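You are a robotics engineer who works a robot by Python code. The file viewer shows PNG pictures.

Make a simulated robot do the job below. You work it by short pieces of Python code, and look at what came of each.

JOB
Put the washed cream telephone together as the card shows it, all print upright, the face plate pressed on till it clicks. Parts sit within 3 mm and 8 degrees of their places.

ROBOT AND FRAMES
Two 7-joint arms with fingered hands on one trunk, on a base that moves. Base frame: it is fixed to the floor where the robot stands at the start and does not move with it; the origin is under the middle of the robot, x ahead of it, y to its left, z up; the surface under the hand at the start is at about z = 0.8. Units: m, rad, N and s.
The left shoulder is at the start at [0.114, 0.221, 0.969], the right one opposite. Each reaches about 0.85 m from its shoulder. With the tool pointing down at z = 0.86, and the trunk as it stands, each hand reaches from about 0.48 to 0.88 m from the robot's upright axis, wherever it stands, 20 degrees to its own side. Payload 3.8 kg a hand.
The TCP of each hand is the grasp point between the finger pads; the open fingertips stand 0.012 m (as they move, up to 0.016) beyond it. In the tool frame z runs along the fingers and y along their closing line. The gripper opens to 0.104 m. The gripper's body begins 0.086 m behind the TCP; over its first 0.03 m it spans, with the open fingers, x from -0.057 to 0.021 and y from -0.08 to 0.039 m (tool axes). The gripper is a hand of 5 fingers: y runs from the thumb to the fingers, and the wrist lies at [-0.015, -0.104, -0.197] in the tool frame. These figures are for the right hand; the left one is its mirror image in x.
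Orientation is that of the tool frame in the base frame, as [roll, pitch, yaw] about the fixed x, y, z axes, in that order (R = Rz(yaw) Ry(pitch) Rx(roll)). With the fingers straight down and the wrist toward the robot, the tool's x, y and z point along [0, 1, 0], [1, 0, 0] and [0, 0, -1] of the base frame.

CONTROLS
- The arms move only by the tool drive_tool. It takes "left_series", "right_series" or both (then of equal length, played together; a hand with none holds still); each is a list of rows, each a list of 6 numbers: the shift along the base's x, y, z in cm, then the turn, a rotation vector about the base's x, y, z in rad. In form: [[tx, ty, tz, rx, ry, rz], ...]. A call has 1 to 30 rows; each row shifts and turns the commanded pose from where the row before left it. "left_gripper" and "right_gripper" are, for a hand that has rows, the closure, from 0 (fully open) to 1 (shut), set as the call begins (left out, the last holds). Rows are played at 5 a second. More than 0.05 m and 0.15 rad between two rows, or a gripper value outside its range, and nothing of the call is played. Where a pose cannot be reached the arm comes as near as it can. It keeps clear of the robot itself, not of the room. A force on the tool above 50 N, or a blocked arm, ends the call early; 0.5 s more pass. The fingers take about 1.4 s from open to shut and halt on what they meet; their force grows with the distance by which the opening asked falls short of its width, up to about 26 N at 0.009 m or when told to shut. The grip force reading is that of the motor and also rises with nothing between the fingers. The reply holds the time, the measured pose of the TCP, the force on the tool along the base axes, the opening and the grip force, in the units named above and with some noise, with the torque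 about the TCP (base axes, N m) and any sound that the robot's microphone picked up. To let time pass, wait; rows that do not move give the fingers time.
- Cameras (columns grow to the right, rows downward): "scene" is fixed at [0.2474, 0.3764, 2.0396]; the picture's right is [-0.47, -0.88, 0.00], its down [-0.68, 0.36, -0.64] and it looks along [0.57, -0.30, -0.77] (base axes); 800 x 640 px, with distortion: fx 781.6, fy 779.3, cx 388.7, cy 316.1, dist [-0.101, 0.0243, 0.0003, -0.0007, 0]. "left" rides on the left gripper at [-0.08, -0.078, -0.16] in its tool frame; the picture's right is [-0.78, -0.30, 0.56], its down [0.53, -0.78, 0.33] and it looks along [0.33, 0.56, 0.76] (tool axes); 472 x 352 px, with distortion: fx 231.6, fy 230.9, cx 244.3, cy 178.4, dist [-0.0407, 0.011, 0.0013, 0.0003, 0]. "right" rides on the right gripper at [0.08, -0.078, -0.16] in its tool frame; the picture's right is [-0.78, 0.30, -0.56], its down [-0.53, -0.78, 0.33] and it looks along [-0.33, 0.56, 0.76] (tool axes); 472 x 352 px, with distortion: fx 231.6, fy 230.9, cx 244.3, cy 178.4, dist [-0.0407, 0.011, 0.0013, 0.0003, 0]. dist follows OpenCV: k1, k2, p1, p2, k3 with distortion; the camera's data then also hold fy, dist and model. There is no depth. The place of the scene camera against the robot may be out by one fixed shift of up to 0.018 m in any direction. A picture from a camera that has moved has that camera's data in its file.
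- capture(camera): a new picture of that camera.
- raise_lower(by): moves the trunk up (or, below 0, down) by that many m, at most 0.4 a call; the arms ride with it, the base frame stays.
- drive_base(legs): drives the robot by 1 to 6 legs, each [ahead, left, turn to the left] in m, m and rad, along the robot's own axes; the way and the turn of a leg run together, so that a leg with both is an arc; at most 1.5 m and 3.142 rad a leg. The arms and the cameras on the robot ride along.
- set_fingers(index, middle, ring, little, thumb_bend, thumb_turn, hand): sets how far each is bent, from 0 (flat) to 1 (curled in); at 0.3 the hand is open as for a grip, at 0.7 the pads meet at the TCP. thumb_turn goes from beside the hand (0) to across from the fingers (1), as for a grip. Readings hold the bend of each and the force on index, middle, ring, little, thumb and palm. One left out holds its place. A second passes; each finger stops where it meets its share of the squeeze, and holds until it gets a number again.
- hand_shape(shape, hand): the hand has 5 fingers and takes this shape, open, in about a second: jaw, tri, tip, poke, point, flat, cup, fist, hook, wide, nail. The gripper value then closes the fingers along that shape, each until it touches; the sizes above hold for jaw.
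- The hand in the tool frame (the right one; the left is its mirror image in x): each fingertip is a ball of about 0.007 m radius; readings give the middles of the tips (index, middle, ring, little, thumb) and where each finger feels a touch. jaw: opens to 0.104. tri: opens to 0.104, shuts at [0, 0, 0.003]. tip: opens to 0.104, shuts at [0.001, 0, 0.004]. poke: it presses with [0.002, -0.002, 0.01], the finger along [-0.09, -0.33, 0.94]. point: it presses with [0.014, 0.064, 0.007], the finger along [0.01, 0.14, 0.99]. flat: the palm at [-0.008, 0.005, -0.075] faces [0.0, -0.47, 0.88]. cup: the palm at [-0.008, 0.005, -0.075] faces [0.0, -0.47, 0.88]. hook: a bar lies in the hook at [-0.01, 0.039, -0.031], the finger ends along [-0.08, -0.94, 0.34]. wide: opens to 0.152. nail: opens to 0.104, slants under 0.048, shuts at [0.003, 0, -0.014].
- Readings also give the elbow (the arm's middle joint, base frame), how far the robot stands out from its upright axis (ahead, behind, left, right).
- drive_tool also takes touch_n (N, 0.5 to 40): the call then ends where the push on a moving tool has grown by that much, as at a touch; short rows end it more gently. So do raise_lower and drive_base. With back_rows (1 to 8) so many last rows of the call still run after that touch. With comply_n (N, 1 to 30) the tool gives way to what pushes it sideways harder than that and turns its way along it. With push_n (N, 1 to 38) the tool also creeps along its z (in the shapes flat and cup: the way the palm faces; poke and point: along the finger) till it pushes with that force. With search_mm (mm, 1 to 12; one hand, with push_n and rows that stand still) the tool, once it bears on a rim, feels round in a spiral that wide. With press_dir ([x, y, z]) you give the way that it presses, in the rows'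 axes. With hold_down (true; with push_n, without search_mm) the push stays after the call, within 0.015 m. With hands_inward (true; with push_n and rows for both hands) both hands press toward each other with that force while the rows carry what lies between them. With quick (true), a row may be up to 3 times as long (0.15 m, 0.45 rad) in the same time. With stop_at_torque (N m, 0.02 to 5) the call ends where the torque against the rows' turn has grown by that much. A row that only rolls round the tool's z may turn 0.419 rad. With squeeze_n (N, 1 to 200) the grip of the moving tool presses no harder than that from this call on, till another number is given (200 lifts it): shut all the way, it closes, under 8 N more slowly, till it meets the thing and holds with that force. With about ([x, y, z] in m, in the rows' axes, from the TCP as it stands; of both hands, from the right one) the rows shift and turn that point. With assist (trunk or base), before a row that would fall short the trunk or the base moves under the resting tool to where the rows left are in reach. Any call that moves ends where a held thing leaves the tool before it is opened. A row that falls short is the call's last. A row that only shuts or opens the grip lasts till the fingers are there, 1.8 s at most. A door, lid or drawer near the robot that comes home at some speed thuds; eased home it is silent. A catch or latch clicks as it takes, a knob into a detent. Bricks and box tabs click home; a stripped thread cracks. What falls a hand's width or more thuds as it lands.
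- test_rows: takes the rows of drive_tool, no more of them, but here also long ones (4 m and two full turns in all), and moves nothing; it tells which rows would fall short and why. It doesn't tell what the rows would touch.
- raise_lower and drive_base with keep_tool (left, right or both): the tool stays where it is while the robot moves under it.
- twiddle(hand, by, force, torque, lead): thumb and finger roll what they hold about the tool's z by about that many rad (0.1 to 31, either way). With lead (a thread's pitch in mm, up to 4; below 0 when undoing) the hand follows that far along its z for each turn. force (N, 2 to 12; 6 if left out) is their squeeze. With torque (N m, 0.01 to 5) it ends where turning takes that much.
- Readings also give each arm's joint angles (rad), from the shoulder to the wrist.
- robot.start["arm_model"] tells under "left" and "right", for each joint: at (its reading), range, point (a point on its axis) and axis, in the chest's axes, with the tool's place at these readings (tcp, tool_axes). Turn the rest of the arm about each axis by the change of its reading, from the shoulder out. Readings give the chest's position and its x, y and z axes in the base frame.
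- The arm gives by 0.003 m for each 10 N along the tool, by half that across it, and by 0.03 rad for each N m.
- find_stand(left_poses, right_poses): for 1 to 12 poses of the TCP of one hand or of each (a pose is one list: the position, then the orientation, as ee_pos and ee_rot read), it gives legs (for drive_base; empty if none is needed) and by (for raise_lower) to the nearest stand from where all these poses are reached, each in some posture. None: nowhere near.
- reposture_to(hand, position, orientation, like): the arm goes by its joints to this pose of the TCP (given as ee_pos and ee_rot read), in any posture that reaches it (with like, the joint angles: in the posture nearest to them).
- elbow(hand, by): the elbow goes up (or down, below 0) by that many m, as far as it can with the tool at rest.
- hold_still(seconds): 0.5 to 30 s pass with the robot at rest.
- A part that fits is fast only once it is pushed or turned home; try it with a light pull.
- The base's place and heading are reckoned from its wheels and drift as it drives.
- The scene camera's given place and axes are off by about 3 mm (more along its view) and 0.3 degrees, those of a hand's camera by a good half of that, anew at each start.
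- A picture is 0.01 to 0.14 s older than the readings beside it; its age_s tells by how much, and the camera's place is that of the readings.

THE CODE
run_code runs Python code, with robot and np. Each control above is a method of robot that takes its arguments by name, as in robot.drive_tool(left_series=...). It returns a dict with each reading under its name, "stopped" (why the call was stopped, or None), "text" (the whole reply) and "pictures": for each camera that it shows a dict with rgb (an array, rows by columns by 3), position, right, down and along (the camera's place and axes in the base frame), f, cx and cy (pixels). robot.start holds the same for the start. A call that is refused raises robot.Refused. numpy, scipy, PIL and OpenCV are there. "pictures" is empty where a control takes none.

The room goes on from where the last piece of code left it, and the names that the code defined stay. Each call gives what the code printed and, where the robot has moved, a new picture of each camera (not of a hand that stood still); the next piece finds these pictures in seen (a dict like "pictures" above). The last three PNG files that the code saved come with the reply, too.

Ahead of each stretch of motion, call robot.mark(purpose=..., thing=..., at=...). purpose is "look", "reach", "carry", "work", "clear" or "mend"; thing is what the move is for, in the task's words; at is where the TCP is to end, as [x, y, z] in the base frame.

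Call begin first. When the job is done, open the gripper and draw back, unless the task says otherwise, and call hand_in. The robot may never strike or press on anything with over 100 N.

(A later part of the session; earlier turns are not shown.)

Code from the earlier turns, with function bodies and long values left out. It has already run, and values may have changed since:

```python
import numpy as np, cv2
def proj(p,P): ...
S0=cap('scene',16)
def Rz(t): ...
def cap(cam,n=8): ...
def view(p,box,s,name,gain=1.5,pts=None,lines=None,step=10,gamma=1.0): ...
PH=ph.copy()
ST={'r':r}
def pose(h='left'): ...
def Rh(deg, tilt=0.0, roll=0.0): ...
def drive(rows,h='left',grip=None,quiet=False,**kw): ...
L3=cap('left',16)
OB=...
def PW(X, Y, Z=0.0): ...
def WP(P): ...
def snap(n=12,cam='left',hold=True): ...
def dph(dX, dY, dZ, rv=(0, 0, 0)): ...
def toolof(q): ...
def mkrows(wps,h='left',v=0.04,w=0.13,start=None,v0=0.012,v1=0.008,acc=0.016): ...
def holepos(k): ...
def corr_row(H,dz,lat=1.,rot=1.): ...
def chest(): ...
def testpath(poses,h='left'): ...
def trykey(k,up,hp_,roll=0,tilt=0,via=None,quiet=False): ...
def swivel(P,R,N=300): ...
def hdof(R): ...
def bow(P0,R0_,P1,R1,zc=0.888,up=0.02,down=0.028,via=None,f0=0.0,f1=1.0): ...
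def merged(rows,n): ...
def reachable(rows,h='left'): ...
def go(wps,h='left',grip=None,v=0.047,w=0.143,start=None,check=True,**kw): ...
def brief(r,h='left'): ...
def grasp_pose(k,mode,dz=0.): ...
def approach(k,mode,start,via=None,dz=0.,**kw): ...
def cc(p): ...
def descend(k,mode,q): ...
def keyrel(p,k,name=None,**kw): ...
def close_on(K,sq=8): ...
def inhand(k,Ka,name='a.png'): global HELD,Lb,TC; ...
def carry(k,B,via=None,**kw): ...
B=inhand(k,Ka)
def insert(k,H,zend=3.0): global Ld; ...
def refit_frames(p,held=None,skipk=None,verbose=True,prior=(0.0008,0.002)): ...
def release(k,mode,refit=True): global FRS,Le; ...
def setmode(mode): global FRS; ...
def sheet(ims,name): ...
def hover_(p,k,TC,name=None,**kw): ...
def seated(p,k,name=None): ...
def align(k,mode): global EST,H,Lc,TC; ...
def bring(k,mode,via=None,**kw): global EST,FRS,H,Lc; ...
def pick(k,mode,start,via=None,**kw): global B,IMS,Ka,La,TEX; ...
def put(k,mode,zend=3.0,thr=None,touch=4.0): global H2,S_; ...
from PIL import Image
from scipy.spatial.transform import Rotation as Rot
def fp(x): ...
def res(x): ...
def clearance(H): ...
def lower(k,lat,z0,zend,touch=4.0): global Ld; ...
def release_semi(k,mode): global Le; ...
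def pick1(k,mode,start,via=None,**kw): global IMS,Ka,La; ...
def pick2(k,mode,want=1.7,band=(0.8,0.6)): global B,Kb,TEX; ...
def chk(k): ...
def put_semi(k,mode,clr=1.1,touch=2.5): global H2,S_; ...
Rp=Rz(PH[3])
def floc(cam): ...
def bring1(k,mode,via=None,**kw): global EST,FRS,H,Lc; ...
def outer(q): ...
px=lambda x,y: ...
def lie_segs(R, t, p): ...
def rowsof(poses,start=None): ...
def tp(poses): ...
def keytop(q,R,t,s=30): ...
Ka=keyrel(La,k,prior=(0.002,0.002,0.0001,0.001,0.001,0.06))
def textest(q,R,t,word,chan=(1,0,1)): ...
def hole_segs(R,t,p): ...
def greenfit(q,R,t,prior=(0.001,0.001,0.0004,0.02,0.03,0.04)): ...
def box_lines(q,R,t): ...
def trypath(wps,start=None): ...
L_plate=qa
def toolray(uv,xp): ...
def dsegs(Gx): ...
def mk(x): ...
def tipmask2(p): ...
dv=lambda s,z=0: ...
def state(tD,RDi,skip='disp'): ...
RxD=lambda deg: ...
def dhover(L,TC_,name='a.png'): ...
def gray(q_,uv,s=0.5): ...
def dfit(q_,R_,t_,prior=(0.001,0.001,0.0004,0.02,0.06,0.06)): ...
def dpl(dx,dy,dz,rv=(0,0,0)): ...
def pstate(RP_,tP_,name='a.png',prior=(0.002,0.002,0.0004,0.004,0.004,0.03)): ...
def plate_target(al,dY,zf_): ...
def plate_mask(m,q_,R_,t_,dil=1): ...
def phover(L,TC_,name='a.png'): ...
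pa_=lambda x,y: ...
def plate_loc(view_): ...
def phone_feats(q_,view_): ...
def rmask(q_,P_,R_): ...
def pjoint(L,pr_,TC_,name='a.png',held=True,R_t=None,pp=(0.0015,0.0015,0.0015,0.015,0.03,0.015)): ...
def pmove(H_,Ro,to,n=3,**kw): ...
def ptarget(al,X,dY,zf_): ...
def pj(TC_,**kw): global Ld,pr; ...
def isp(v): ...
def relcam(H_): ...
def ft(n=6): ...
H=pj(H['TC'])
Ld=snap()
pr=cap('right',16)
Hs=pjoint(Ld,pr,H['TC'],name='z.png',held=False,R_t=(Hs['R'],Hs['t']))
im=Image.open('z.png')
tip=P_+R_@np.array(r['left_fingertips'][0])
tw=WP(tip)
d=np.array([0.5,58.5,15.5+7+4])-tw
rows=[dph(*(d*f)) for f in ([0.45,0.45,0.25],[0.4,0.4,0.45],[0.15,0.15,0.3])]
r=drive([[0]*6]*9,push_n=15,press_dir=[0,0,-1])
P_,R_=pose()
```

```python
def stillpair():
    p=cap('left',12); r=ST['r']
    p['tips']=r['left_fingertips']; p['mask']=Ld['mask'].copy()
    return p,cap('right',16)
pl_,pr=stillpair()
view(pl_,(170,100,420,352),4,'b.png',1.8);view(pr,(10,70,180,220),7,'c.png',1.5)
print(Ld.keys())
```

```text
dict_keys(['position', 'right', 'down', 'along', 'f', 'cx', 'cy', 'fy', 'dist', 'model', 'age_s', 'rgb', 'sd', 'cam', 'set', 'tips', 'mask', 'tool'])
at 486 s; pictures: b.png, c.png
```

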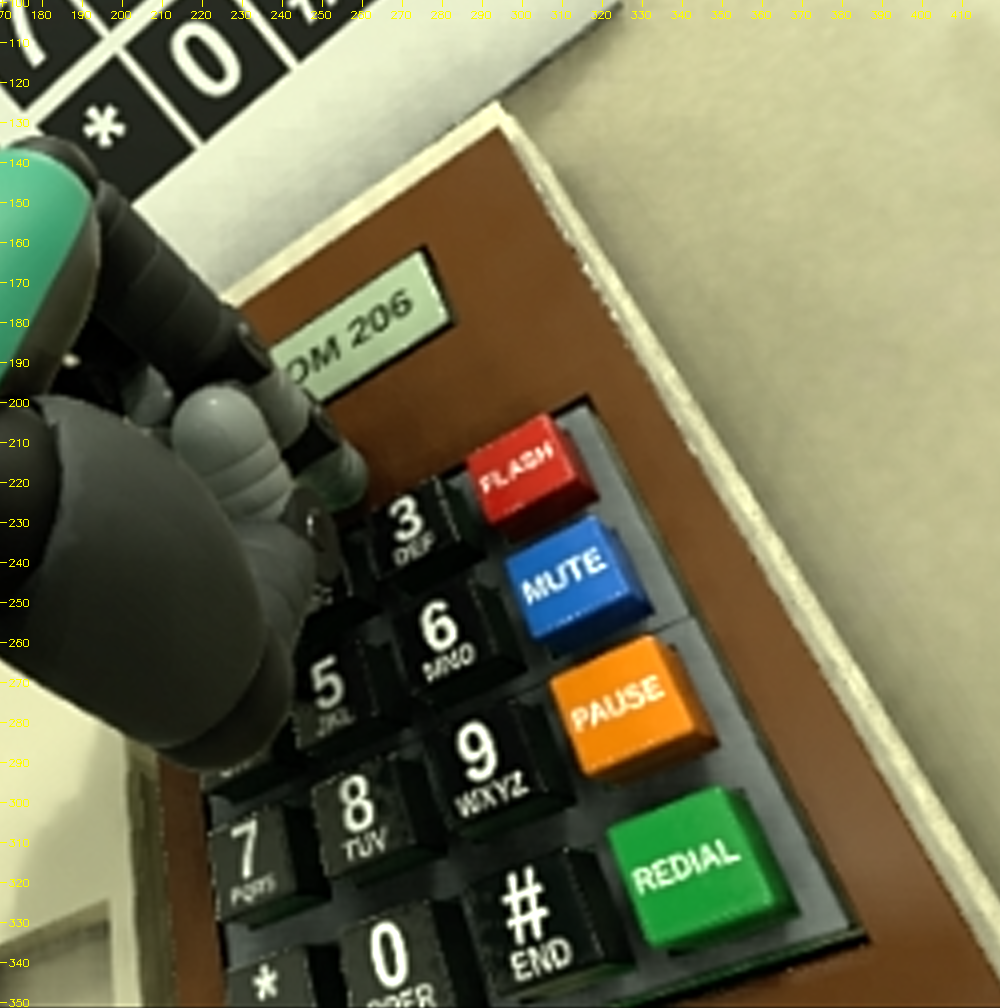

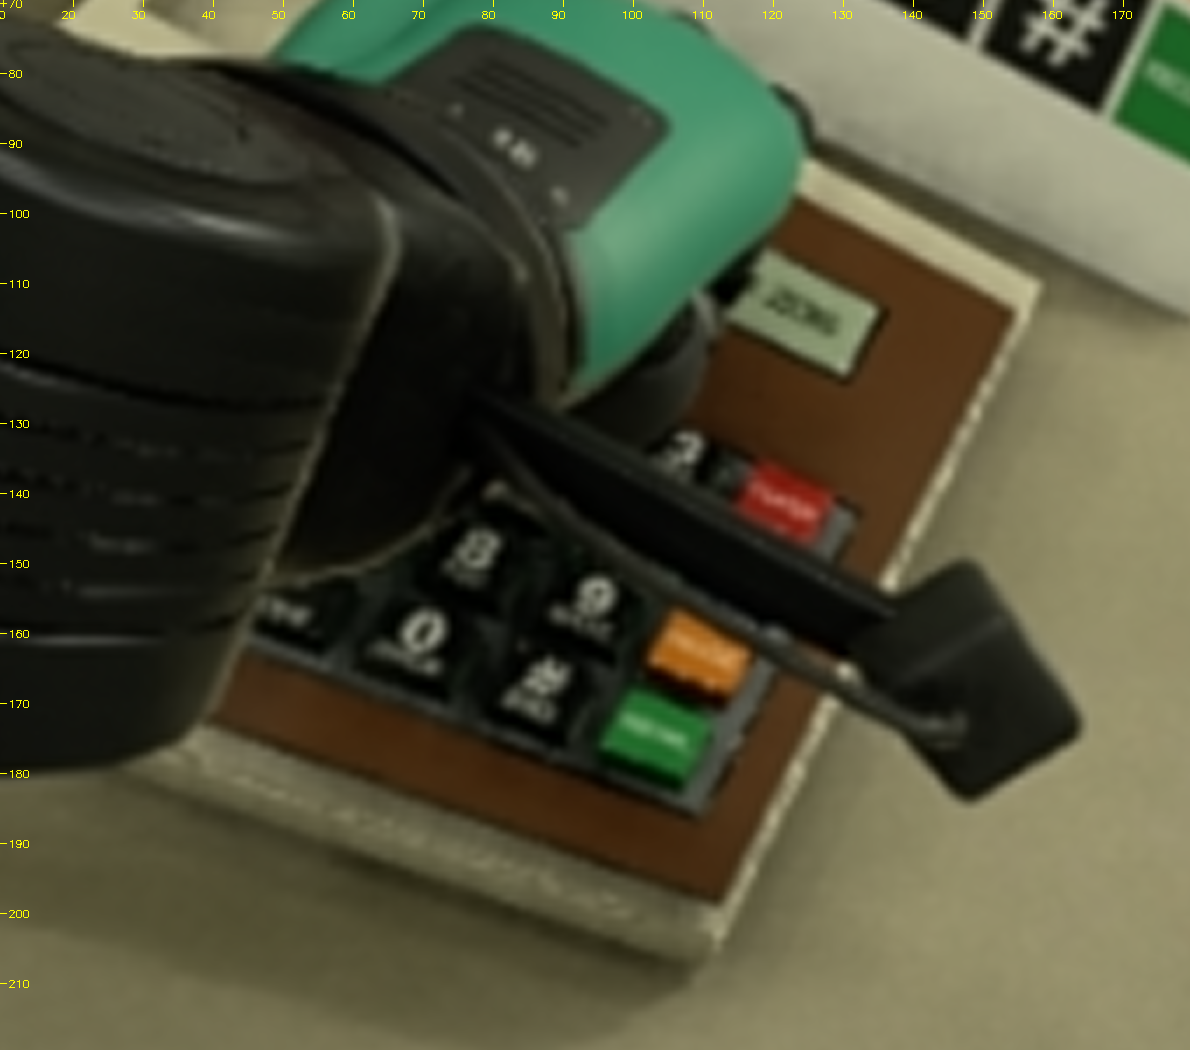

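```python
import cv2
m0=Ld['mask'];print(m0.shape,m0.dtype,m0.mean(),m0[300,50],m0[300,400])
handval=m0[300,50]
m=m0.copy()
poly=np.array([[0,120],[200,128],[235,175],[266,215],[262,235],[256,262],[246,285],[222,298],[0,352]],np.int32)
mm=np.zeros(m.shape,np.uint8);cv2.fillPoly(mm,[poly],1);m[mm>0]=handval
pl_['mask']=m;pl_['tool']=pose() if isinstance(Ld['tool'],tuple) else Ld['tool']
print(type(Ld['tool']))
try:
    Hs2=pjoint(pl_,pr,H['TC'],name='z.png',held=False,R_t=(Hs['R'],Hs['t']))
    Hs2=pjoint(pl_,pr,H['TC'],name='z.png',held=False,R_t=(Hs2['R'],Hs2['t']))
    im=Image.open('z.png');im.crop((0,0,960,1008)).save('b.png')
except Exception as e: print('err',e)
a=np.asarray(Hs['qr']['rgb']).astype(np.float32);b=np.asarray(pr['rgb']).astype(np.float32)
def shift(box):
    x0,y0,x1,y1=box;A=a[y0:y1,x0:x1].mean(2);B=b[y0:y1,x0:x1].mean(2)
    W=np.eye(2,3,dtype=np.float32);cv2.findTransformECC(A,B,W,cv2.MOTION_TRANSLATION,(3,200,1e-7),None,3);return W[:,2].round(2)
for nm,box in dict(card=(150,20,230,80),plate_rear_corner=(140,106,160,124),disp=(122,106,140,122),front_corner=(100,188,120,203),base_front=(90,200,120,215),redial=(92,166,113,184)).items(): print(nm,shift(box))
```

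```text
(352, 472) uint8 0.23430879237288135 1 0
<class 'tuple'>
[(38, 0.31), 0, (17, 0.09), (62, 0.15), (6, 0.25), 0, (14, 0.32), (32, 0.33)] [  0.2   0.1   0.    0.3   0.9   0.9   0.5  -0.5   1.2  -0.1   0.8   1.8  -0.4  -1.3  -0.4   1.5 -21.1   3. ]
rot [-0.31 -1.61  0.28] front inner [-50.6 -46.9   6.5] [ 52.7 -46.4   9.4] front outer [-61.7 -61.4   6.3] [ 64.  -60.8   9.8] mid [ 0.6 59.7  7.4] origin [ 0.8 -1.3  7.7]
[(38, 0.35), (5, 0.32), (17, 0.08), (64, 0.17), (6, 0.22), 0, (13, 0.21), (31, 0.24)] [ 0.1  0.  -0.1  0.3  0.5  0.9  0.4 -0.3  1.2  0.5  1.   1.1 -0.  -0.3 -0.2  2.4  3.8 -0.7]
rot [-0.17 -1.4   0.24] front inner [-50.7 -47.2   6.3] [ 52.7 -46.8   8.8] front outer [-61.8 -61.7   6.1] [ 63.9 -61.2   9.1] mid [ 0.5 59.4  7.2] origin [ 0.8 -1.6  7.4]
card [0.19 0.13]
plate_rear_corner [0.25 0.14]
disp [ 0.13 -0.06]
front_corner [ 0.51 -0.77]
base_front [ 0.54 -0.22]
redial [ 0.26 -0.54]
at 486 s; pictures: b.png
```

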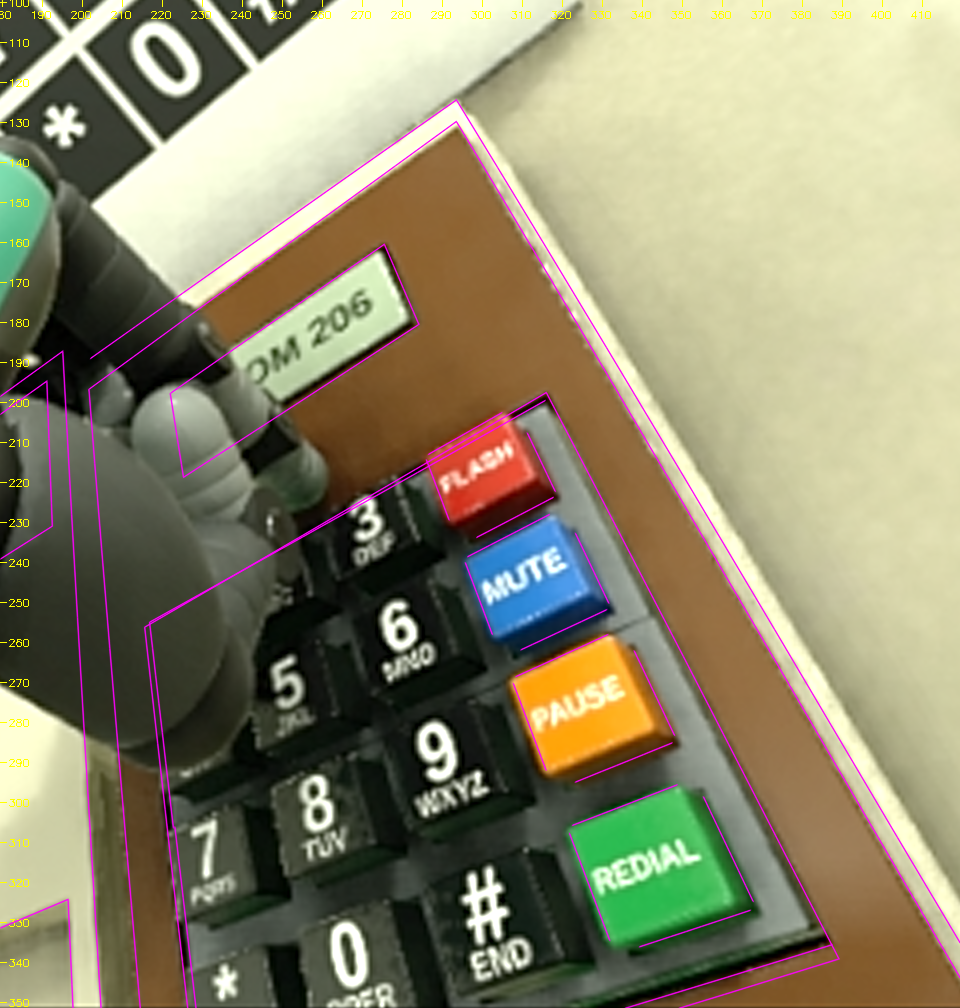

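```python
pl_before=pl_
robot.mark(purpose='work',thing='face plate',at=[float(v) for v in pose()[0]])
r=drive([[0]*6]*5,push_n=20,press_dir=[0,0,-1])
r=drive([[0]*6]*4+[dph(-1.3,0,0),dph(-1.3,0,0),dph(-1.4,0,0),[0]*6,[0]*6],push_n=3,press_dir=[0,0,-1])
print(np.array(r['left_mean force'])@Rp, r['left_fingertips'][0])
pl_,pr=stillpair()
view(pl_before,(280,180,410,352),6,'a.png',1.8);view(pl_,(280,180,410,352),6,'b.png',1.8)
```

```text
t 487.6  P [ 0.7723 -0.1471  0.85  ] hd -85.2 w 0.0 ff [20.8, 0.0, 0.0, 0.1, 0.1, 0.1] elb [1.08 0.11 1.08] q [ 2.37  0.14 -1.92  1.46  1.16 -1.26  1.6 ] {'left_mean force': [-0.13, -2.08, 18.1], 'left_touch': [[-0.0054, 0.0037, 0.0112], None, None, None, None]}
t 489.9  P [ 0.7754 -0.1437  0.8493] hd -85.3 w 0.0 ff [3.7, 0.0, 0.0, 0.0, 0.1, 0.0] elb [1.08 0.11 1.08] q [ 2.37  0.16 -1.91  1.47  1.18 -1.28  1.58] {'left_mean force': [-0.94, 0.06, 2.99], 'left_touch': [[-0.0052, 0.003, 0.0113], None, None, None, None]}
[ 0.9325 -0.1328  2.99  ] [-0.0022, -0.0008, 0.0029]
at 490 s; pictures: scene, left, a.png, b.png
```

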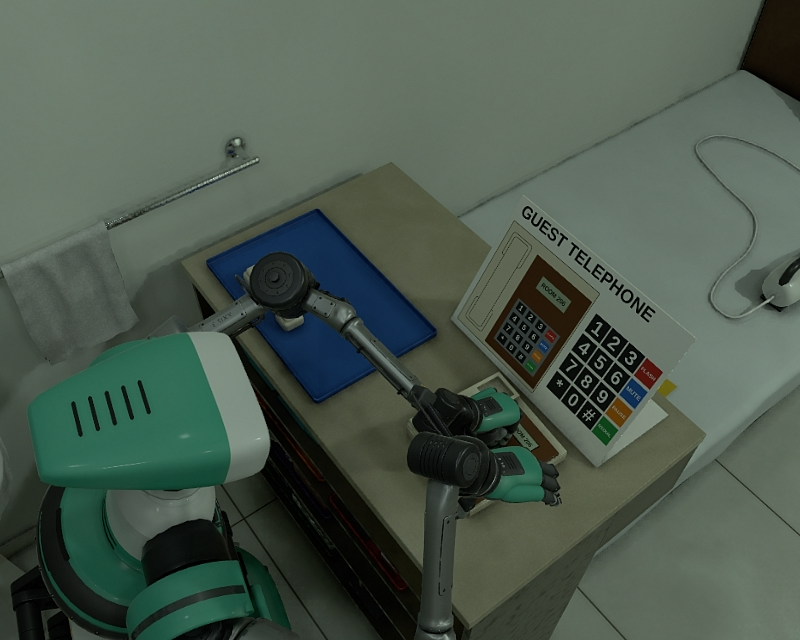

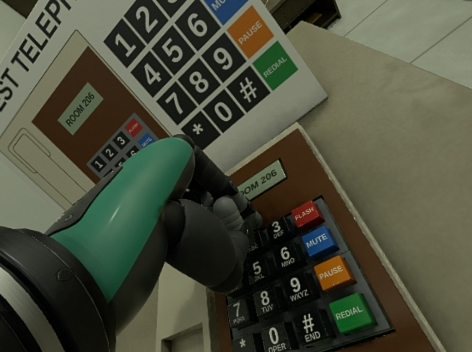

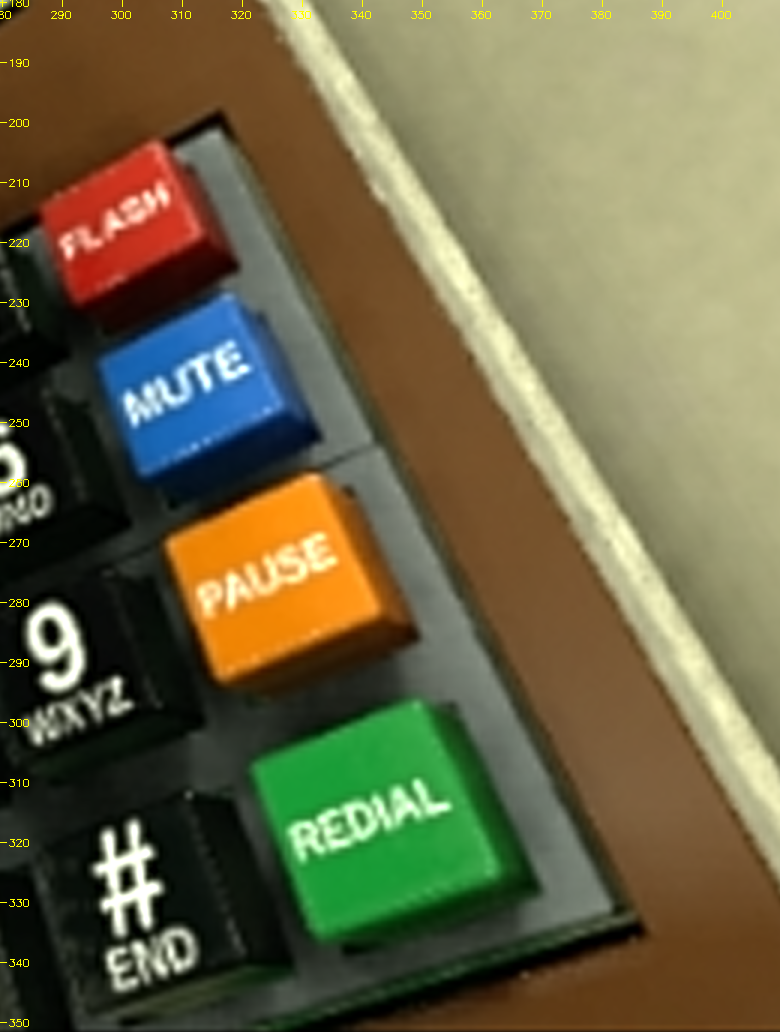

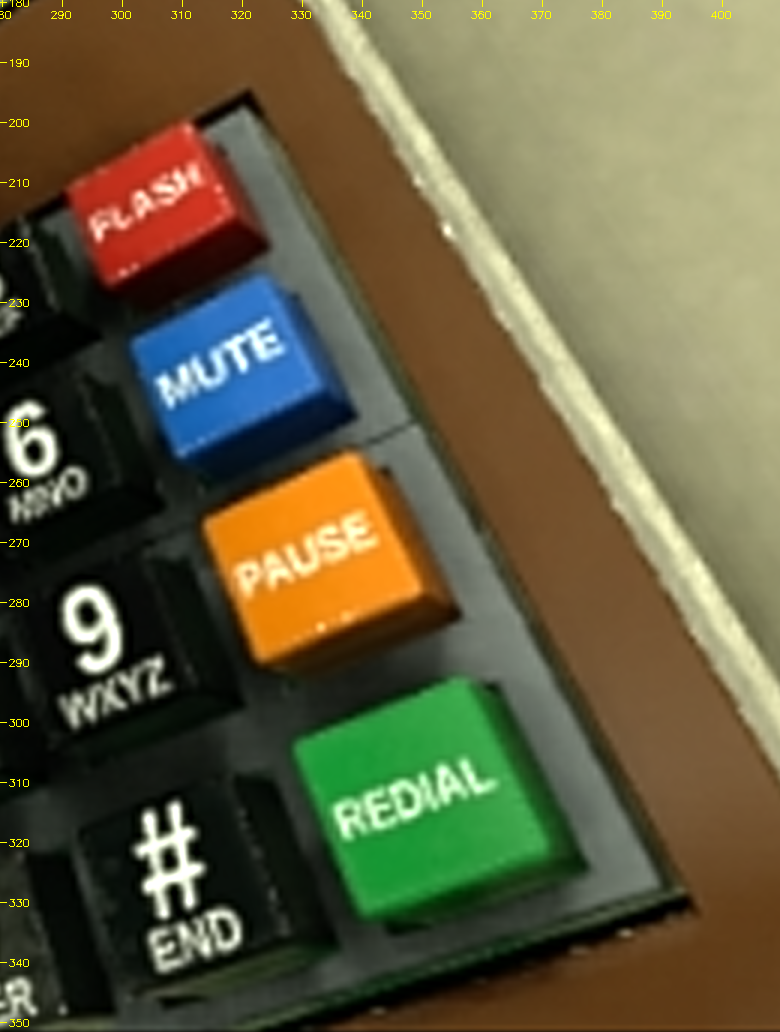

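```python
print(OB['hs'])
c_=[]
for k,v in list(globals().items()):
    if isp(v): c_.append((k,v))
    elif isinstance(v,dict):
        for k2,v2 in v.items():
            if isp(v2): c_.append((k+'['+repr(k2)+']',v2))
    elif isinstance(v,list):
        for i,v2 in enumerate(v[:60]):
            if isp(v2): c_.append((k+'[%d]'%i,v2))
hsP=np.array([1.2955,0.0811,0.835])
for k,v in c_:
    try:
        d=hsP-np.array(v['position']);z=d@np.array(v['along'])
        if z<=0.05: continue
        u=np.ravel(proj(v,hsP))
        if 0<u[0]<v['rgb'].shape[1] and 0<u[1]<v['rgb'].shape[0]: print(k,v['rgb'].shape[:2],np.round(u),round(np.linalg.norm(d),2))
    except Exception as e: pass
view(pl_,(30,50,190,200),7,'a.png',1.8)
```

```text
['hs', 1.2945, 0.0811, np.float64(8.39842259646192)]
seen['scene'] (640, 800) [277. 295.] 1.62
pics['scene'] (640, 800) [277. 295.] 1.62
pics['left'] (352, 472) [241.  19.] 0.94
S0 (640, 800) [277. 295.] 1.62
L0 (352, 472) [241.  19.] 0.94
p (352, 472) [342. 295.] 0.17
S1 (640, 800) [277. 295.] 1.62
S2 (640, 800) [277. 295.] 1.62
Sc (640, 800) [271. 292.] 1.62
L3 (352, 472) [221. 338.] 0.27
q (352, 472) [343. 295.] 0.17
Ka['q'] (352, 472) [343. 295.] 0.17
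Sn (640, 800) [277. 295.] 1.62
B['q'] (352, 472) [333. 298.] 0.15
ps (640, 800) [277. 295.] 1.62
L_plate (352, 472) [230.  68.] 0.36
qt (352, 472) [147. 341.] 1.7
qs (640, 800) [271. 292.] 1.62
at 490 s; pictures: a.png
```

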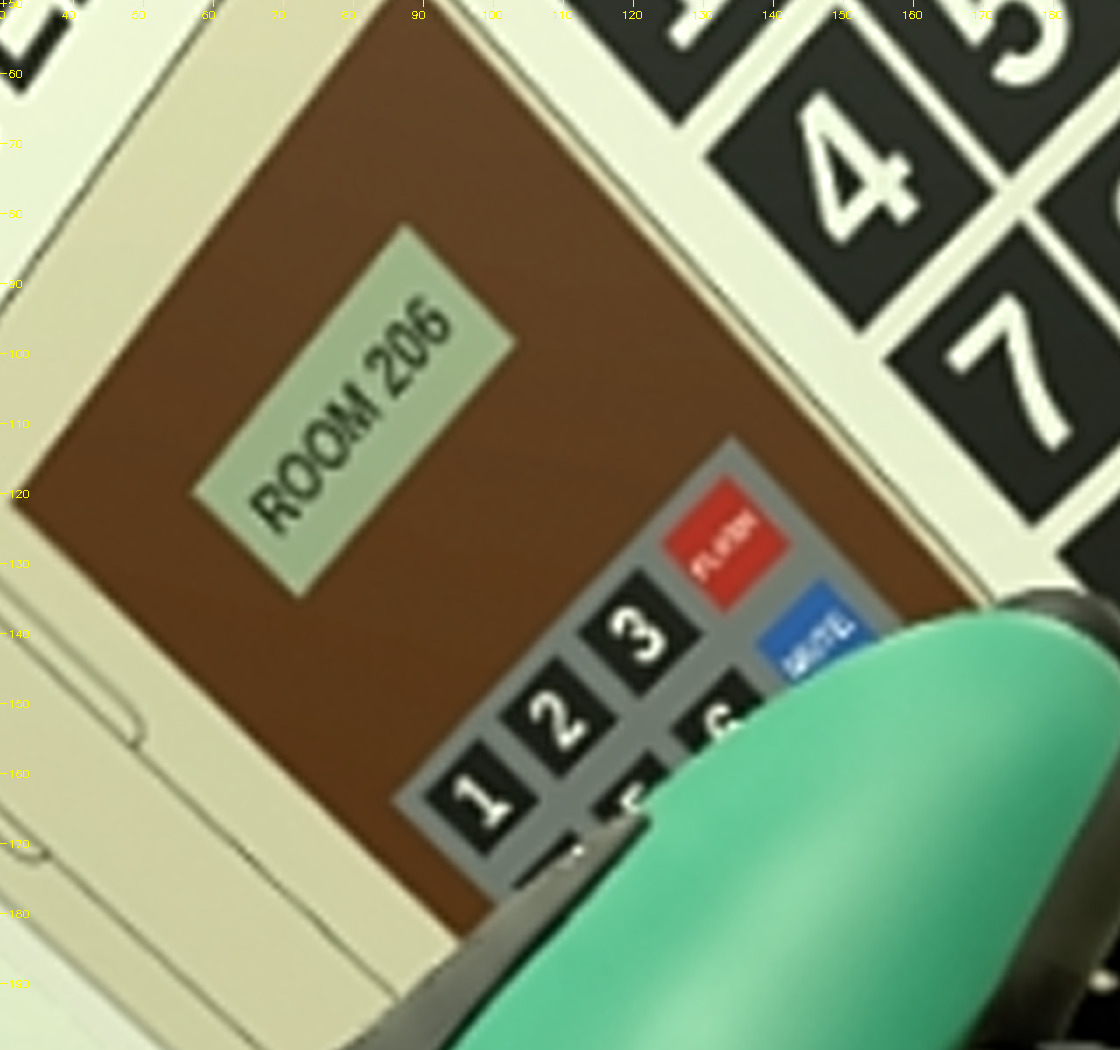

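```python
view(L_plate,(150,10,310,130),8,'a.png',1.4,lines=None) if False else None
view(L_plate,(150,10,310,130),8,'a.png',1.4)
view(Ka['q'],(220,150,472,352),5,'b.png',1.4)
view(S0,(455,220,560,350),8,'c.png',1.8)
```

```text
at 490 s; pictures: a.png, b.png, c.png
```

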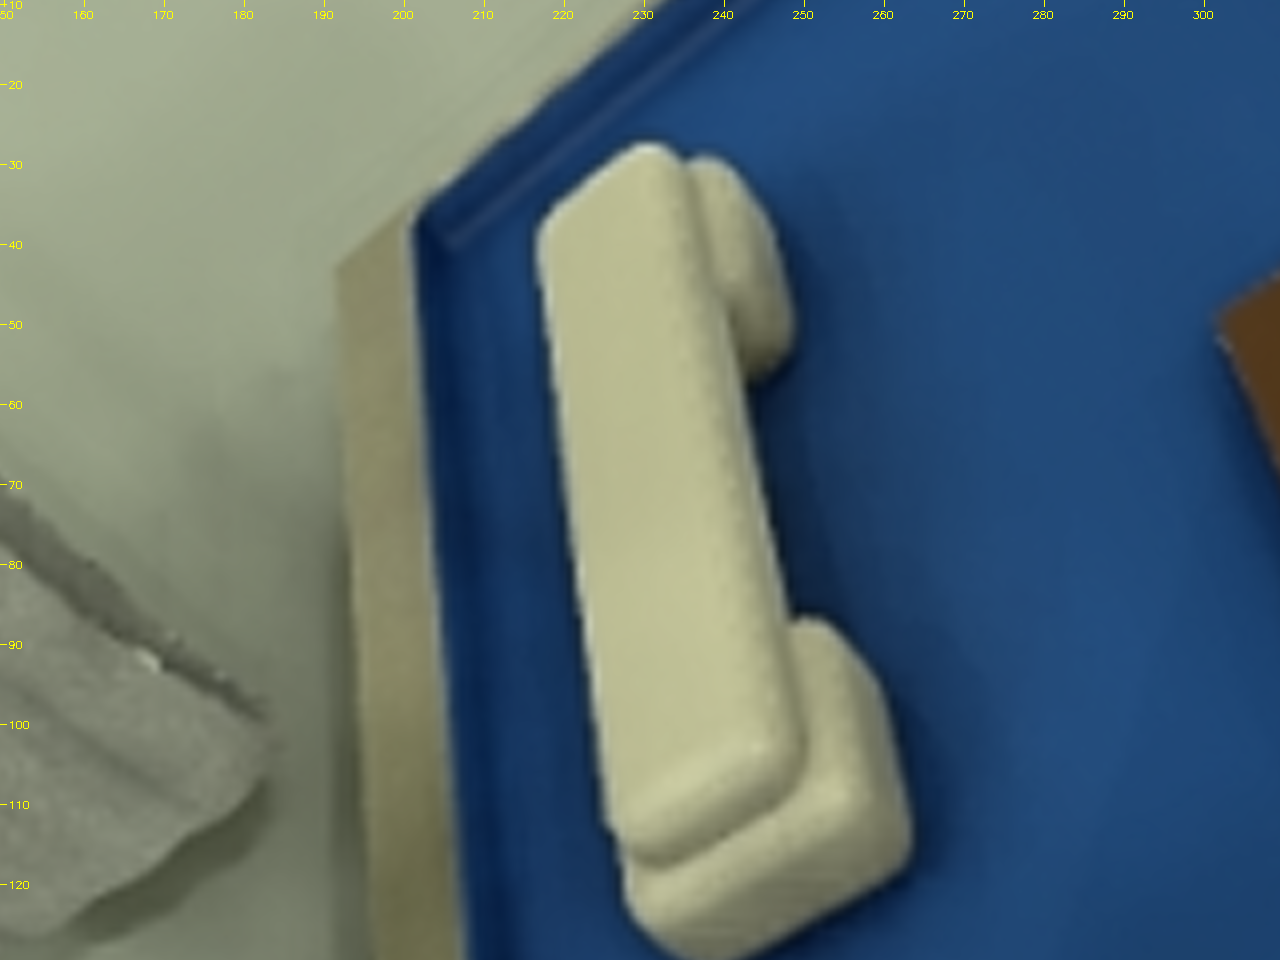

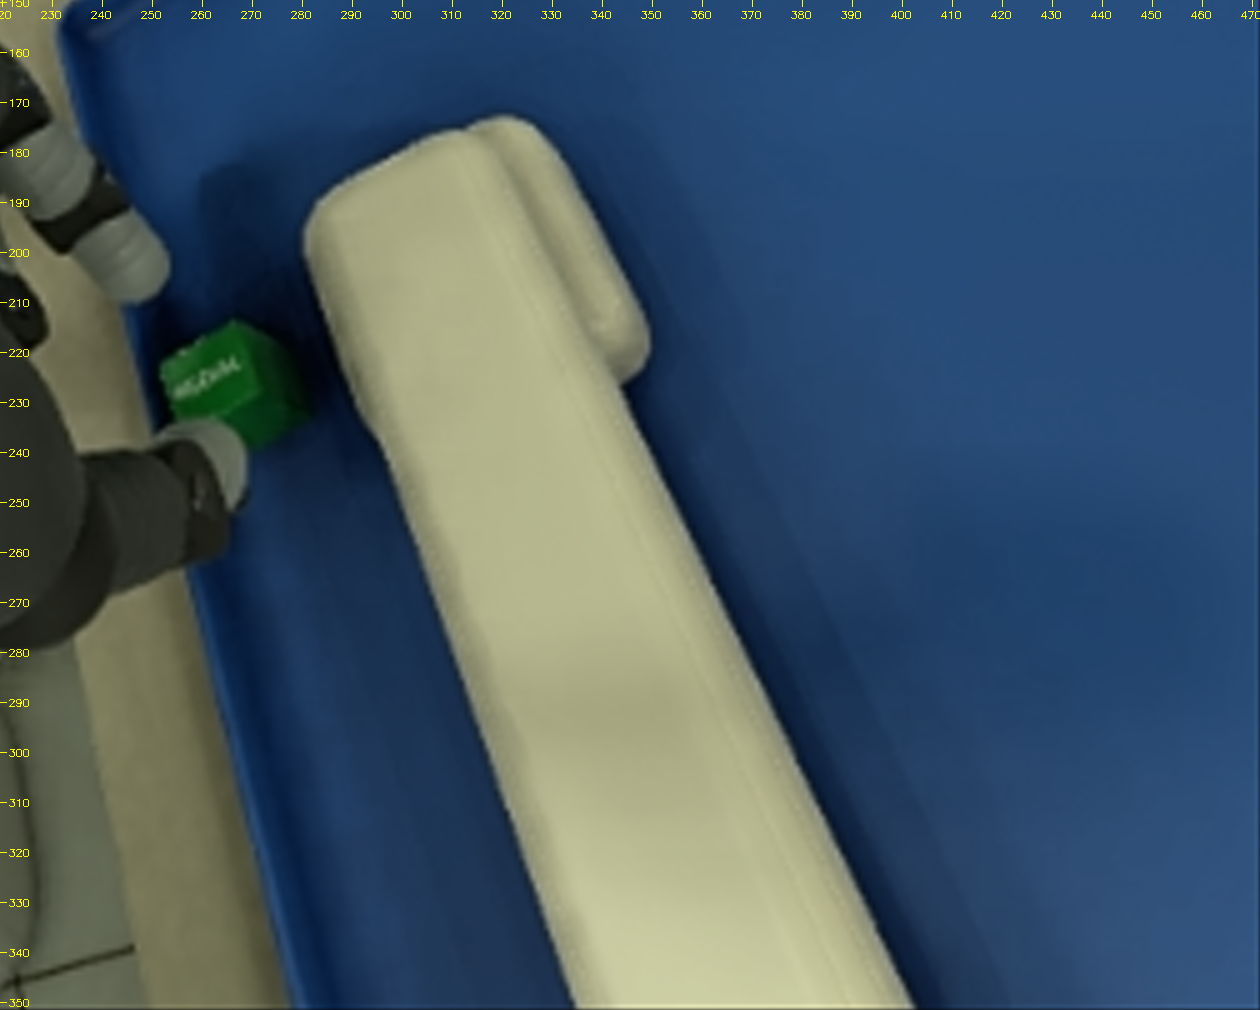

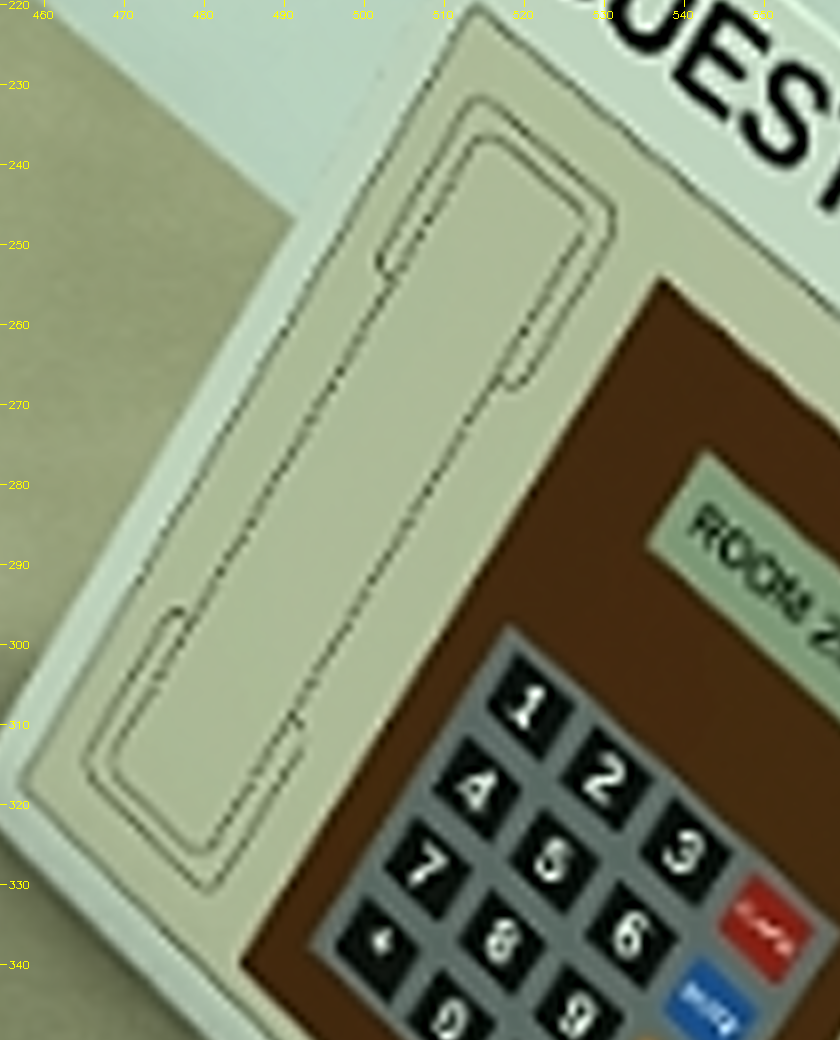

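```python
from scipy.optimize import least_squares
print(inspect.getsource(unproj)); print(inspect.getsource(cc))
def rays(q,uv):
    P=np.array([np.ravel(unproj(q,u,v,0.5)) for u,v in uv]) if False else None
    K=np.array([[q['f'],0,q['cx']],[0,q['fy'],q['cy']],[0,0,1.]])
    n=cv2.undistortPoints(np.array(uv,float).reshape(-1,1,2),K,np.array(q['dist'],float)).reshape(-1,2)
    d=n[:,:1]*np.array(q['right'])+n[:,1:]*np.array(q['down'])+np.array(q['along'])
    return d/np.linalg.norm(d,axis=1,keepdims=True)
HS=dict(a=45.5,h=26.,r=7.,c=68.,L=170.,w=34.,z0=21.,z1=35.5,r2=6.)
def hs_sdf(P,S):   # P in mm, object frame, x along the handle, z from the cups' bottom
    def rb(p,b,r):
        q=np.abs(p)-(np.array(b)-r);return np.linalg.norm(np.maximum(q,0),axis=-1)+np.minimum(q.max(-1),0)-r
    Pa=P.copy();Pa[...,0]=np.abs(Pa[...,0])
    return np.minimum(rb(Pa-[S['c'],0,S['h']/2],[S['a']/2,S['a']/2,S['h']/2],S['r']),rb(P-[0,0,(S['z0']+S['z1'])/2],[S['L']/2,S['w']/2,(S['z1']-S['z0'])/2],S['r2']))
def ray_sd(o,d,R,t,S):
    o_=R.T@(o-t)*1000;d_=d@R
    s0=(17-o_[2])/d_[:,2];ss=s0[:,None]+np.linspace(-1,1,41)[None]*(26/np.abs(d_[:,2]))[:,None]
    v=hs_sdf(o_+ss[...,None]*d_[:,None],S);k=v.argmin(1);s1=ss[np.arange(len(k)),k]
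    ss=s1[:,None]+np.linspace(-2,2,17)[None]
    return hs_sdf(o_+ss[...,None]*d_[:,None],S).min(1)
from skimage import measure as _m if False else None
```

```text
Traceback (most recent call last):
  File "code169", line 21
    from skimage import measure as _m if False else None
                                      ^^
SyntaxError: invalid syntax
at 490 s; pictures: none, as the robot has not moved
```

```python
from scipy.optimize import least_squares
from scipy.ndimage import map_coordinates, gaussian_filter
def rays(q,uv):
    K=np.array([[q['f'],0,q['cx']],[0,q['fy'],q['cy']],[0,0,1.]])
    n=cv2.undistortPoints(np.array(uv,float).reshape(-1,1,2),K,np.array(q['dist'],float)).reshape(-1,2)
    d=n[:,:1]*np.array(q['right'])+n[:,1:]*np.array(q['down'])+np.array(q['along'])
    return d/np.linalg.norm(d,axis=1,keepdims=True)
HS=dict(a=45.5,h=26.,r=7.,c=68.,L=170.,w=34.,z0=21.,z1=35.5,r2=6.)
def hs_sdf(P,S):
    def rb(p,b,r):
        q=np.abs(p)-(np.array(b)-r);return np.linalg.norm(np.maximum(q,0),axis=-1)+np.minimum(q.max(-1),0)-r
    Pa=P.copy();Pa[...,0]=np.abs(Pa[...,0])
    return np.minimum(rb(Pa-[S['c'],0,S['h']/2],[S['a']/2,S['a']/2,S['h']/2],S['r']),rb(P-[0,0,(S['z0']+S['z1'])/2],[S['L']/2,S['w']/2,(S['z1']-S['z0'])/2],S['r2']))
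def ray_sd(o,d,R,t,S):
    o_=R.T@(np.array(o)-t)*1000;d_=d@R
    s0=(17-o_[2])/d_[:,2];ss=s0[:,None]+np.linspace(-1,1,41)[None]*(26/np.abs(d_[:,2]))[:,None]
    v=hs_sdf(o_+ss[...,None]*d_[:,None],S);k=v.argmin(1);s1=ss[np.arange(len(k)),k]
    ss=s1[:,None]+np.linspace(-2,2,17)[None]
    return hs_sdf(o_+ss[...,None]*d_[:,None],S).min(1)
def hs_outline(q,R,t,tol=6,step=2):
    """subpixel points where cream meets blue, near the model's outline"""
    I=np.asarray(q['rgb']).astype(float);g=gaussian_filter(I[...,0],0.5)
    blue=(I[...,2]>I[...,0]*1.5+3);cream=(I[...,0]>I[...,2]*1.02)&(I[...,0]>35)
    if q.get('mask') is not None: cream&=cv2.dilate(q['mask'],np.ones((5,5),np.uint8))==0
    cs,_=cv2.findContours(cream.astype(np.uint8),cv2.RETR_LIST,cv2.CHAIN_APPROX_NONE)
    gy,gx=np.gradient(gaussian_filter(I[...,0],1.0));out=[]
    for c in cs:
        for u,v in c[::step,0]:
            if not(4<u<I.shape[1]-5 and 4<v<I.shape[0]-5): continue
            n=-np.array([gx[v,u],gy[v,u]]);m=np.linalg.norm(n)
            if m<4: continue
            n/=m;uo,vo=np.round([u+3.5*n[0],v+3.5*n[1]]).astype(int)
            if not blue[vo,uo]: continue
            s=np.linspace(-2.5,2.5,21);pr_=map_coordinates(g,[v+s*n[1],u+s*n[0]],order=1);dv=np.clip(-np.gradient(pr_),0,None)**3
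            s0=(s*dv).sum()/dv.sum();out.append([u+s0*n[0],v+s0*n[1]])
    out=np.array(out);d=rays(q,out);e=ray_sd(q['position'],d,R,t,HS);k=np.abs(e)<tol
    return out[k],d[k]
R0h=Rz(np.radians(8.4));t0h=np.array([1.2955,0.0811,0.8044])
VV=[]
for nm,q_1 in (('L_plate',cc(L_plate)),('Ka',Ka['q']),('B',B['q']),('L3',cc(L3))):
    uv,d=hs_outline(q_1,R0h,t0h);VV.append((nm,q_1,uv,d));print(nm,len(uv),np.round(q_1['position'],3))
keys=list(HS)
def res(x):
    S={k:HS[k]+x[3+i] for i,k in enumerate(keys)};R=Rz(np.radians(8.4+x[2]));t=t0h+np.r_[x[:2],0]/1000;out=[]
    for j,(nm,q_1,uv,d) in enumerate(VV):
        e=x[12+3*j:15+3*j];out+=[ray_sd(np.array(q_1['position'])+e/1000,d,R,t,S)/0.5,e/0.7]
    return np.concatenate(out+[x[3:12]/3])
so=least_squares(res,np.zeros(24),loss='soft_l1',diff_step=None,x_scale=1.0);x=so.x
HSf={k:round(HS[k]+x[3+i],1) for i,k in enumerate(keys)};print(x[:3].round(2),HSf,x[12:].round(1),np.median(np.abs(so.fun)))
```

```text
L_plate 115 [ 1.022 -0.059  1.016]
Ka 185 [1.291 0.04  1.   ]
B 196 [1.294 0.04  0.982]
L3 114 [1.12  0.065 1.044]
[ 0.56 -0.41 -0.48] {'a': np.float64(45.8), 'h': np.float64(25.8), 'r': np.float64(8.3), 'c': np.float64(68.1), 'L': np.float64(171.8), 'w': np.float64(33.8), 'z0': np.float64(17.7), 'z1': np.float64(37.8), 'r2': np.float64(8.1)} [ 0.1 -0.2  1.4 -0.2 -0.5 -0.4 -0.5  1.  -0.6  0.7  0.   0.2] 0.1903170763262061
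at 490 s; pictures: none, as the robot has not moved
```

```python
HS.update({k:float(v) for k,v in HSf.items()})
t0h=np.array([1.2961,0.0807,0.8044]);R0h=Rz(np.radians(7.9))
P0,R0_=pose()
Rg=Rh(-82.1);Pg=t0h+[0,0,0.030];Ph=Pg+[0,0,0.044]
W1=bow(P0,R0_,Ph,Rg,zc=0.905,up=0.025,down=0.008)
print(trypath(W1))
Rpl=Rh(np.degrees(PH[3]));Ppl=PW(-100,38,36)
W2=W1+[(Pg,Rg)]
print(trypath(W2))
W3=bow(Pg,Rg,Ppl+[0,0,0.035],Rpl,zc=0.915,up=0.035,down=0.004)
rows=mkrows([(Ph+[-0.25,-0.11,0.03],Rg),(Ph,Rg),(Pg,Rg),(Pg+[0,0,0.06],Rg),((Pg+Ppl)/2+[0,0,0.07],Rh(-129)),(Ppl+[0,0,0.04],Rpl),(Ppl,Rpl)],'left',0.09,0.28,start=pose())
print(len(rows));print(robot.test_rows(left_series=rows)['text'][:1200])
print(Ppl,np.degrees(PH[3]))
```

```text
(True, 'every row is in reach', 18)
(True, 'every row is in reach', 18)
22
every row is in reach
left fingertips at the last pose, as now bent (base frame): [[0.87, -0.122, 0.858], [0.873, -0.132, 0.908], [0.877, -0.148, 0.916], [0.88, -0.161, 0.923], [0.871, -0.117, 0.902]]
[ 0.8677 -0.1229  0.8623] -175.5499283608263
at 490 s; pictures: scene
```

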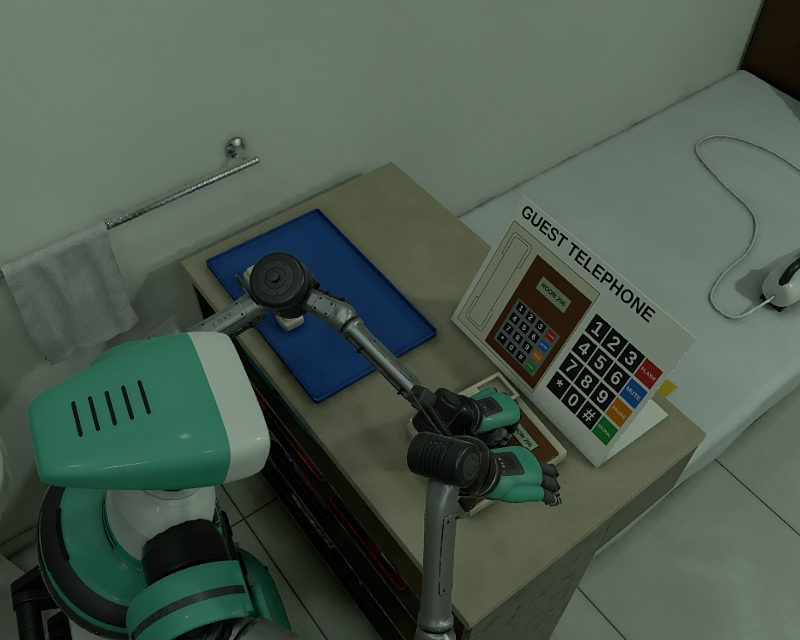

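```python
robot.mark(purpose='reach',thing='handset',at=[float(v) for v in Pg])
r=go(W1)
r=robot.hand_shape(shape='tri',hand='left');ST['r']=r;brief(r);print(r['left_fingertips'])
Lh=snap(hold=False);qh=cc(Lh)
uv,d=hs_outline(qh,R0h,t0h,tol=7)
def fit_hs(q,d,R,t,prior=(4,4,0.7,0.3,0.3,3)):
    f=lambda x:(Rot.from_rotvec(np.radians(x[3:])).as_matrix()@R,t+x[:3]/1000)
    so=least_squares(lambda x:np.r_[ray_sd(q['position'],d,*f(x),HS)/0.4,x/np.array(prior)],np.zeros(6),loss='soft_l1',x_scale=1.0)
    print('hs fit',len(d),so.x.round(2),np.median(np.abs(so.fun[:-6])*0.4).round(2));return f(so.x)
Rh1,th1=fit_hs(qh,d,R0h,t0h)
print(th1,pose()[0],toolof(qh)[0])
im=Image.fromarray(np.clip(np.asarray(Lh['rgb']).astype(float)*1.5,0,255).astype(np.uint8)).resize((1416,1056),Image.BICUBIC)
from PIL import ImageDraw
dr=ImageDraw.Draw(im)
for u,v in uv: dr.ellipse([3*u,3*v,3*u+2,3*v+2],fill=(255,0,255))
im.save('a.png')
```

```text
t 494.0  P [1.2988 0.0788 0.8774] hd -82.2 w 0.0 ff [0.0, 0.0, 0.0, 0.0, 0.0, 0.0] elb [1.36 0.45 0.9 ] q [ 2.55  2.07 -1.62  2.29  1.4  -1.53  0.4 ] 
t 494.9  P [1.2987 0.0785 0.8772] hd -82.0 w 0.0968 ff [0.1, 0.0, 0.0, 0.0, 0.0, 0.0] elb [1.36 0.45 0.9 ] q [ 2.55  2.07 -1.62  2.29  1.4  -1.53  0.41] 
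[[-0.0068, 0.0569, 0.0036], [0.0093, 0.0549, 0.0048], [0.0258, -0.0073, -0.0555], [0.0377, -0.0085, -0.0619], [0.0001, -0.0577, 0.0033]]
hs fit 138 [ 0.65 -0.57  0.04 -0.61 -0.97  0.25] 0.11
[1.2968 0.0801 0.8044] [1.2987 0.0785 0.8772] [1.2978 0.0784 0.8775]
at 496 s; pictures: scene, left, a.png
```

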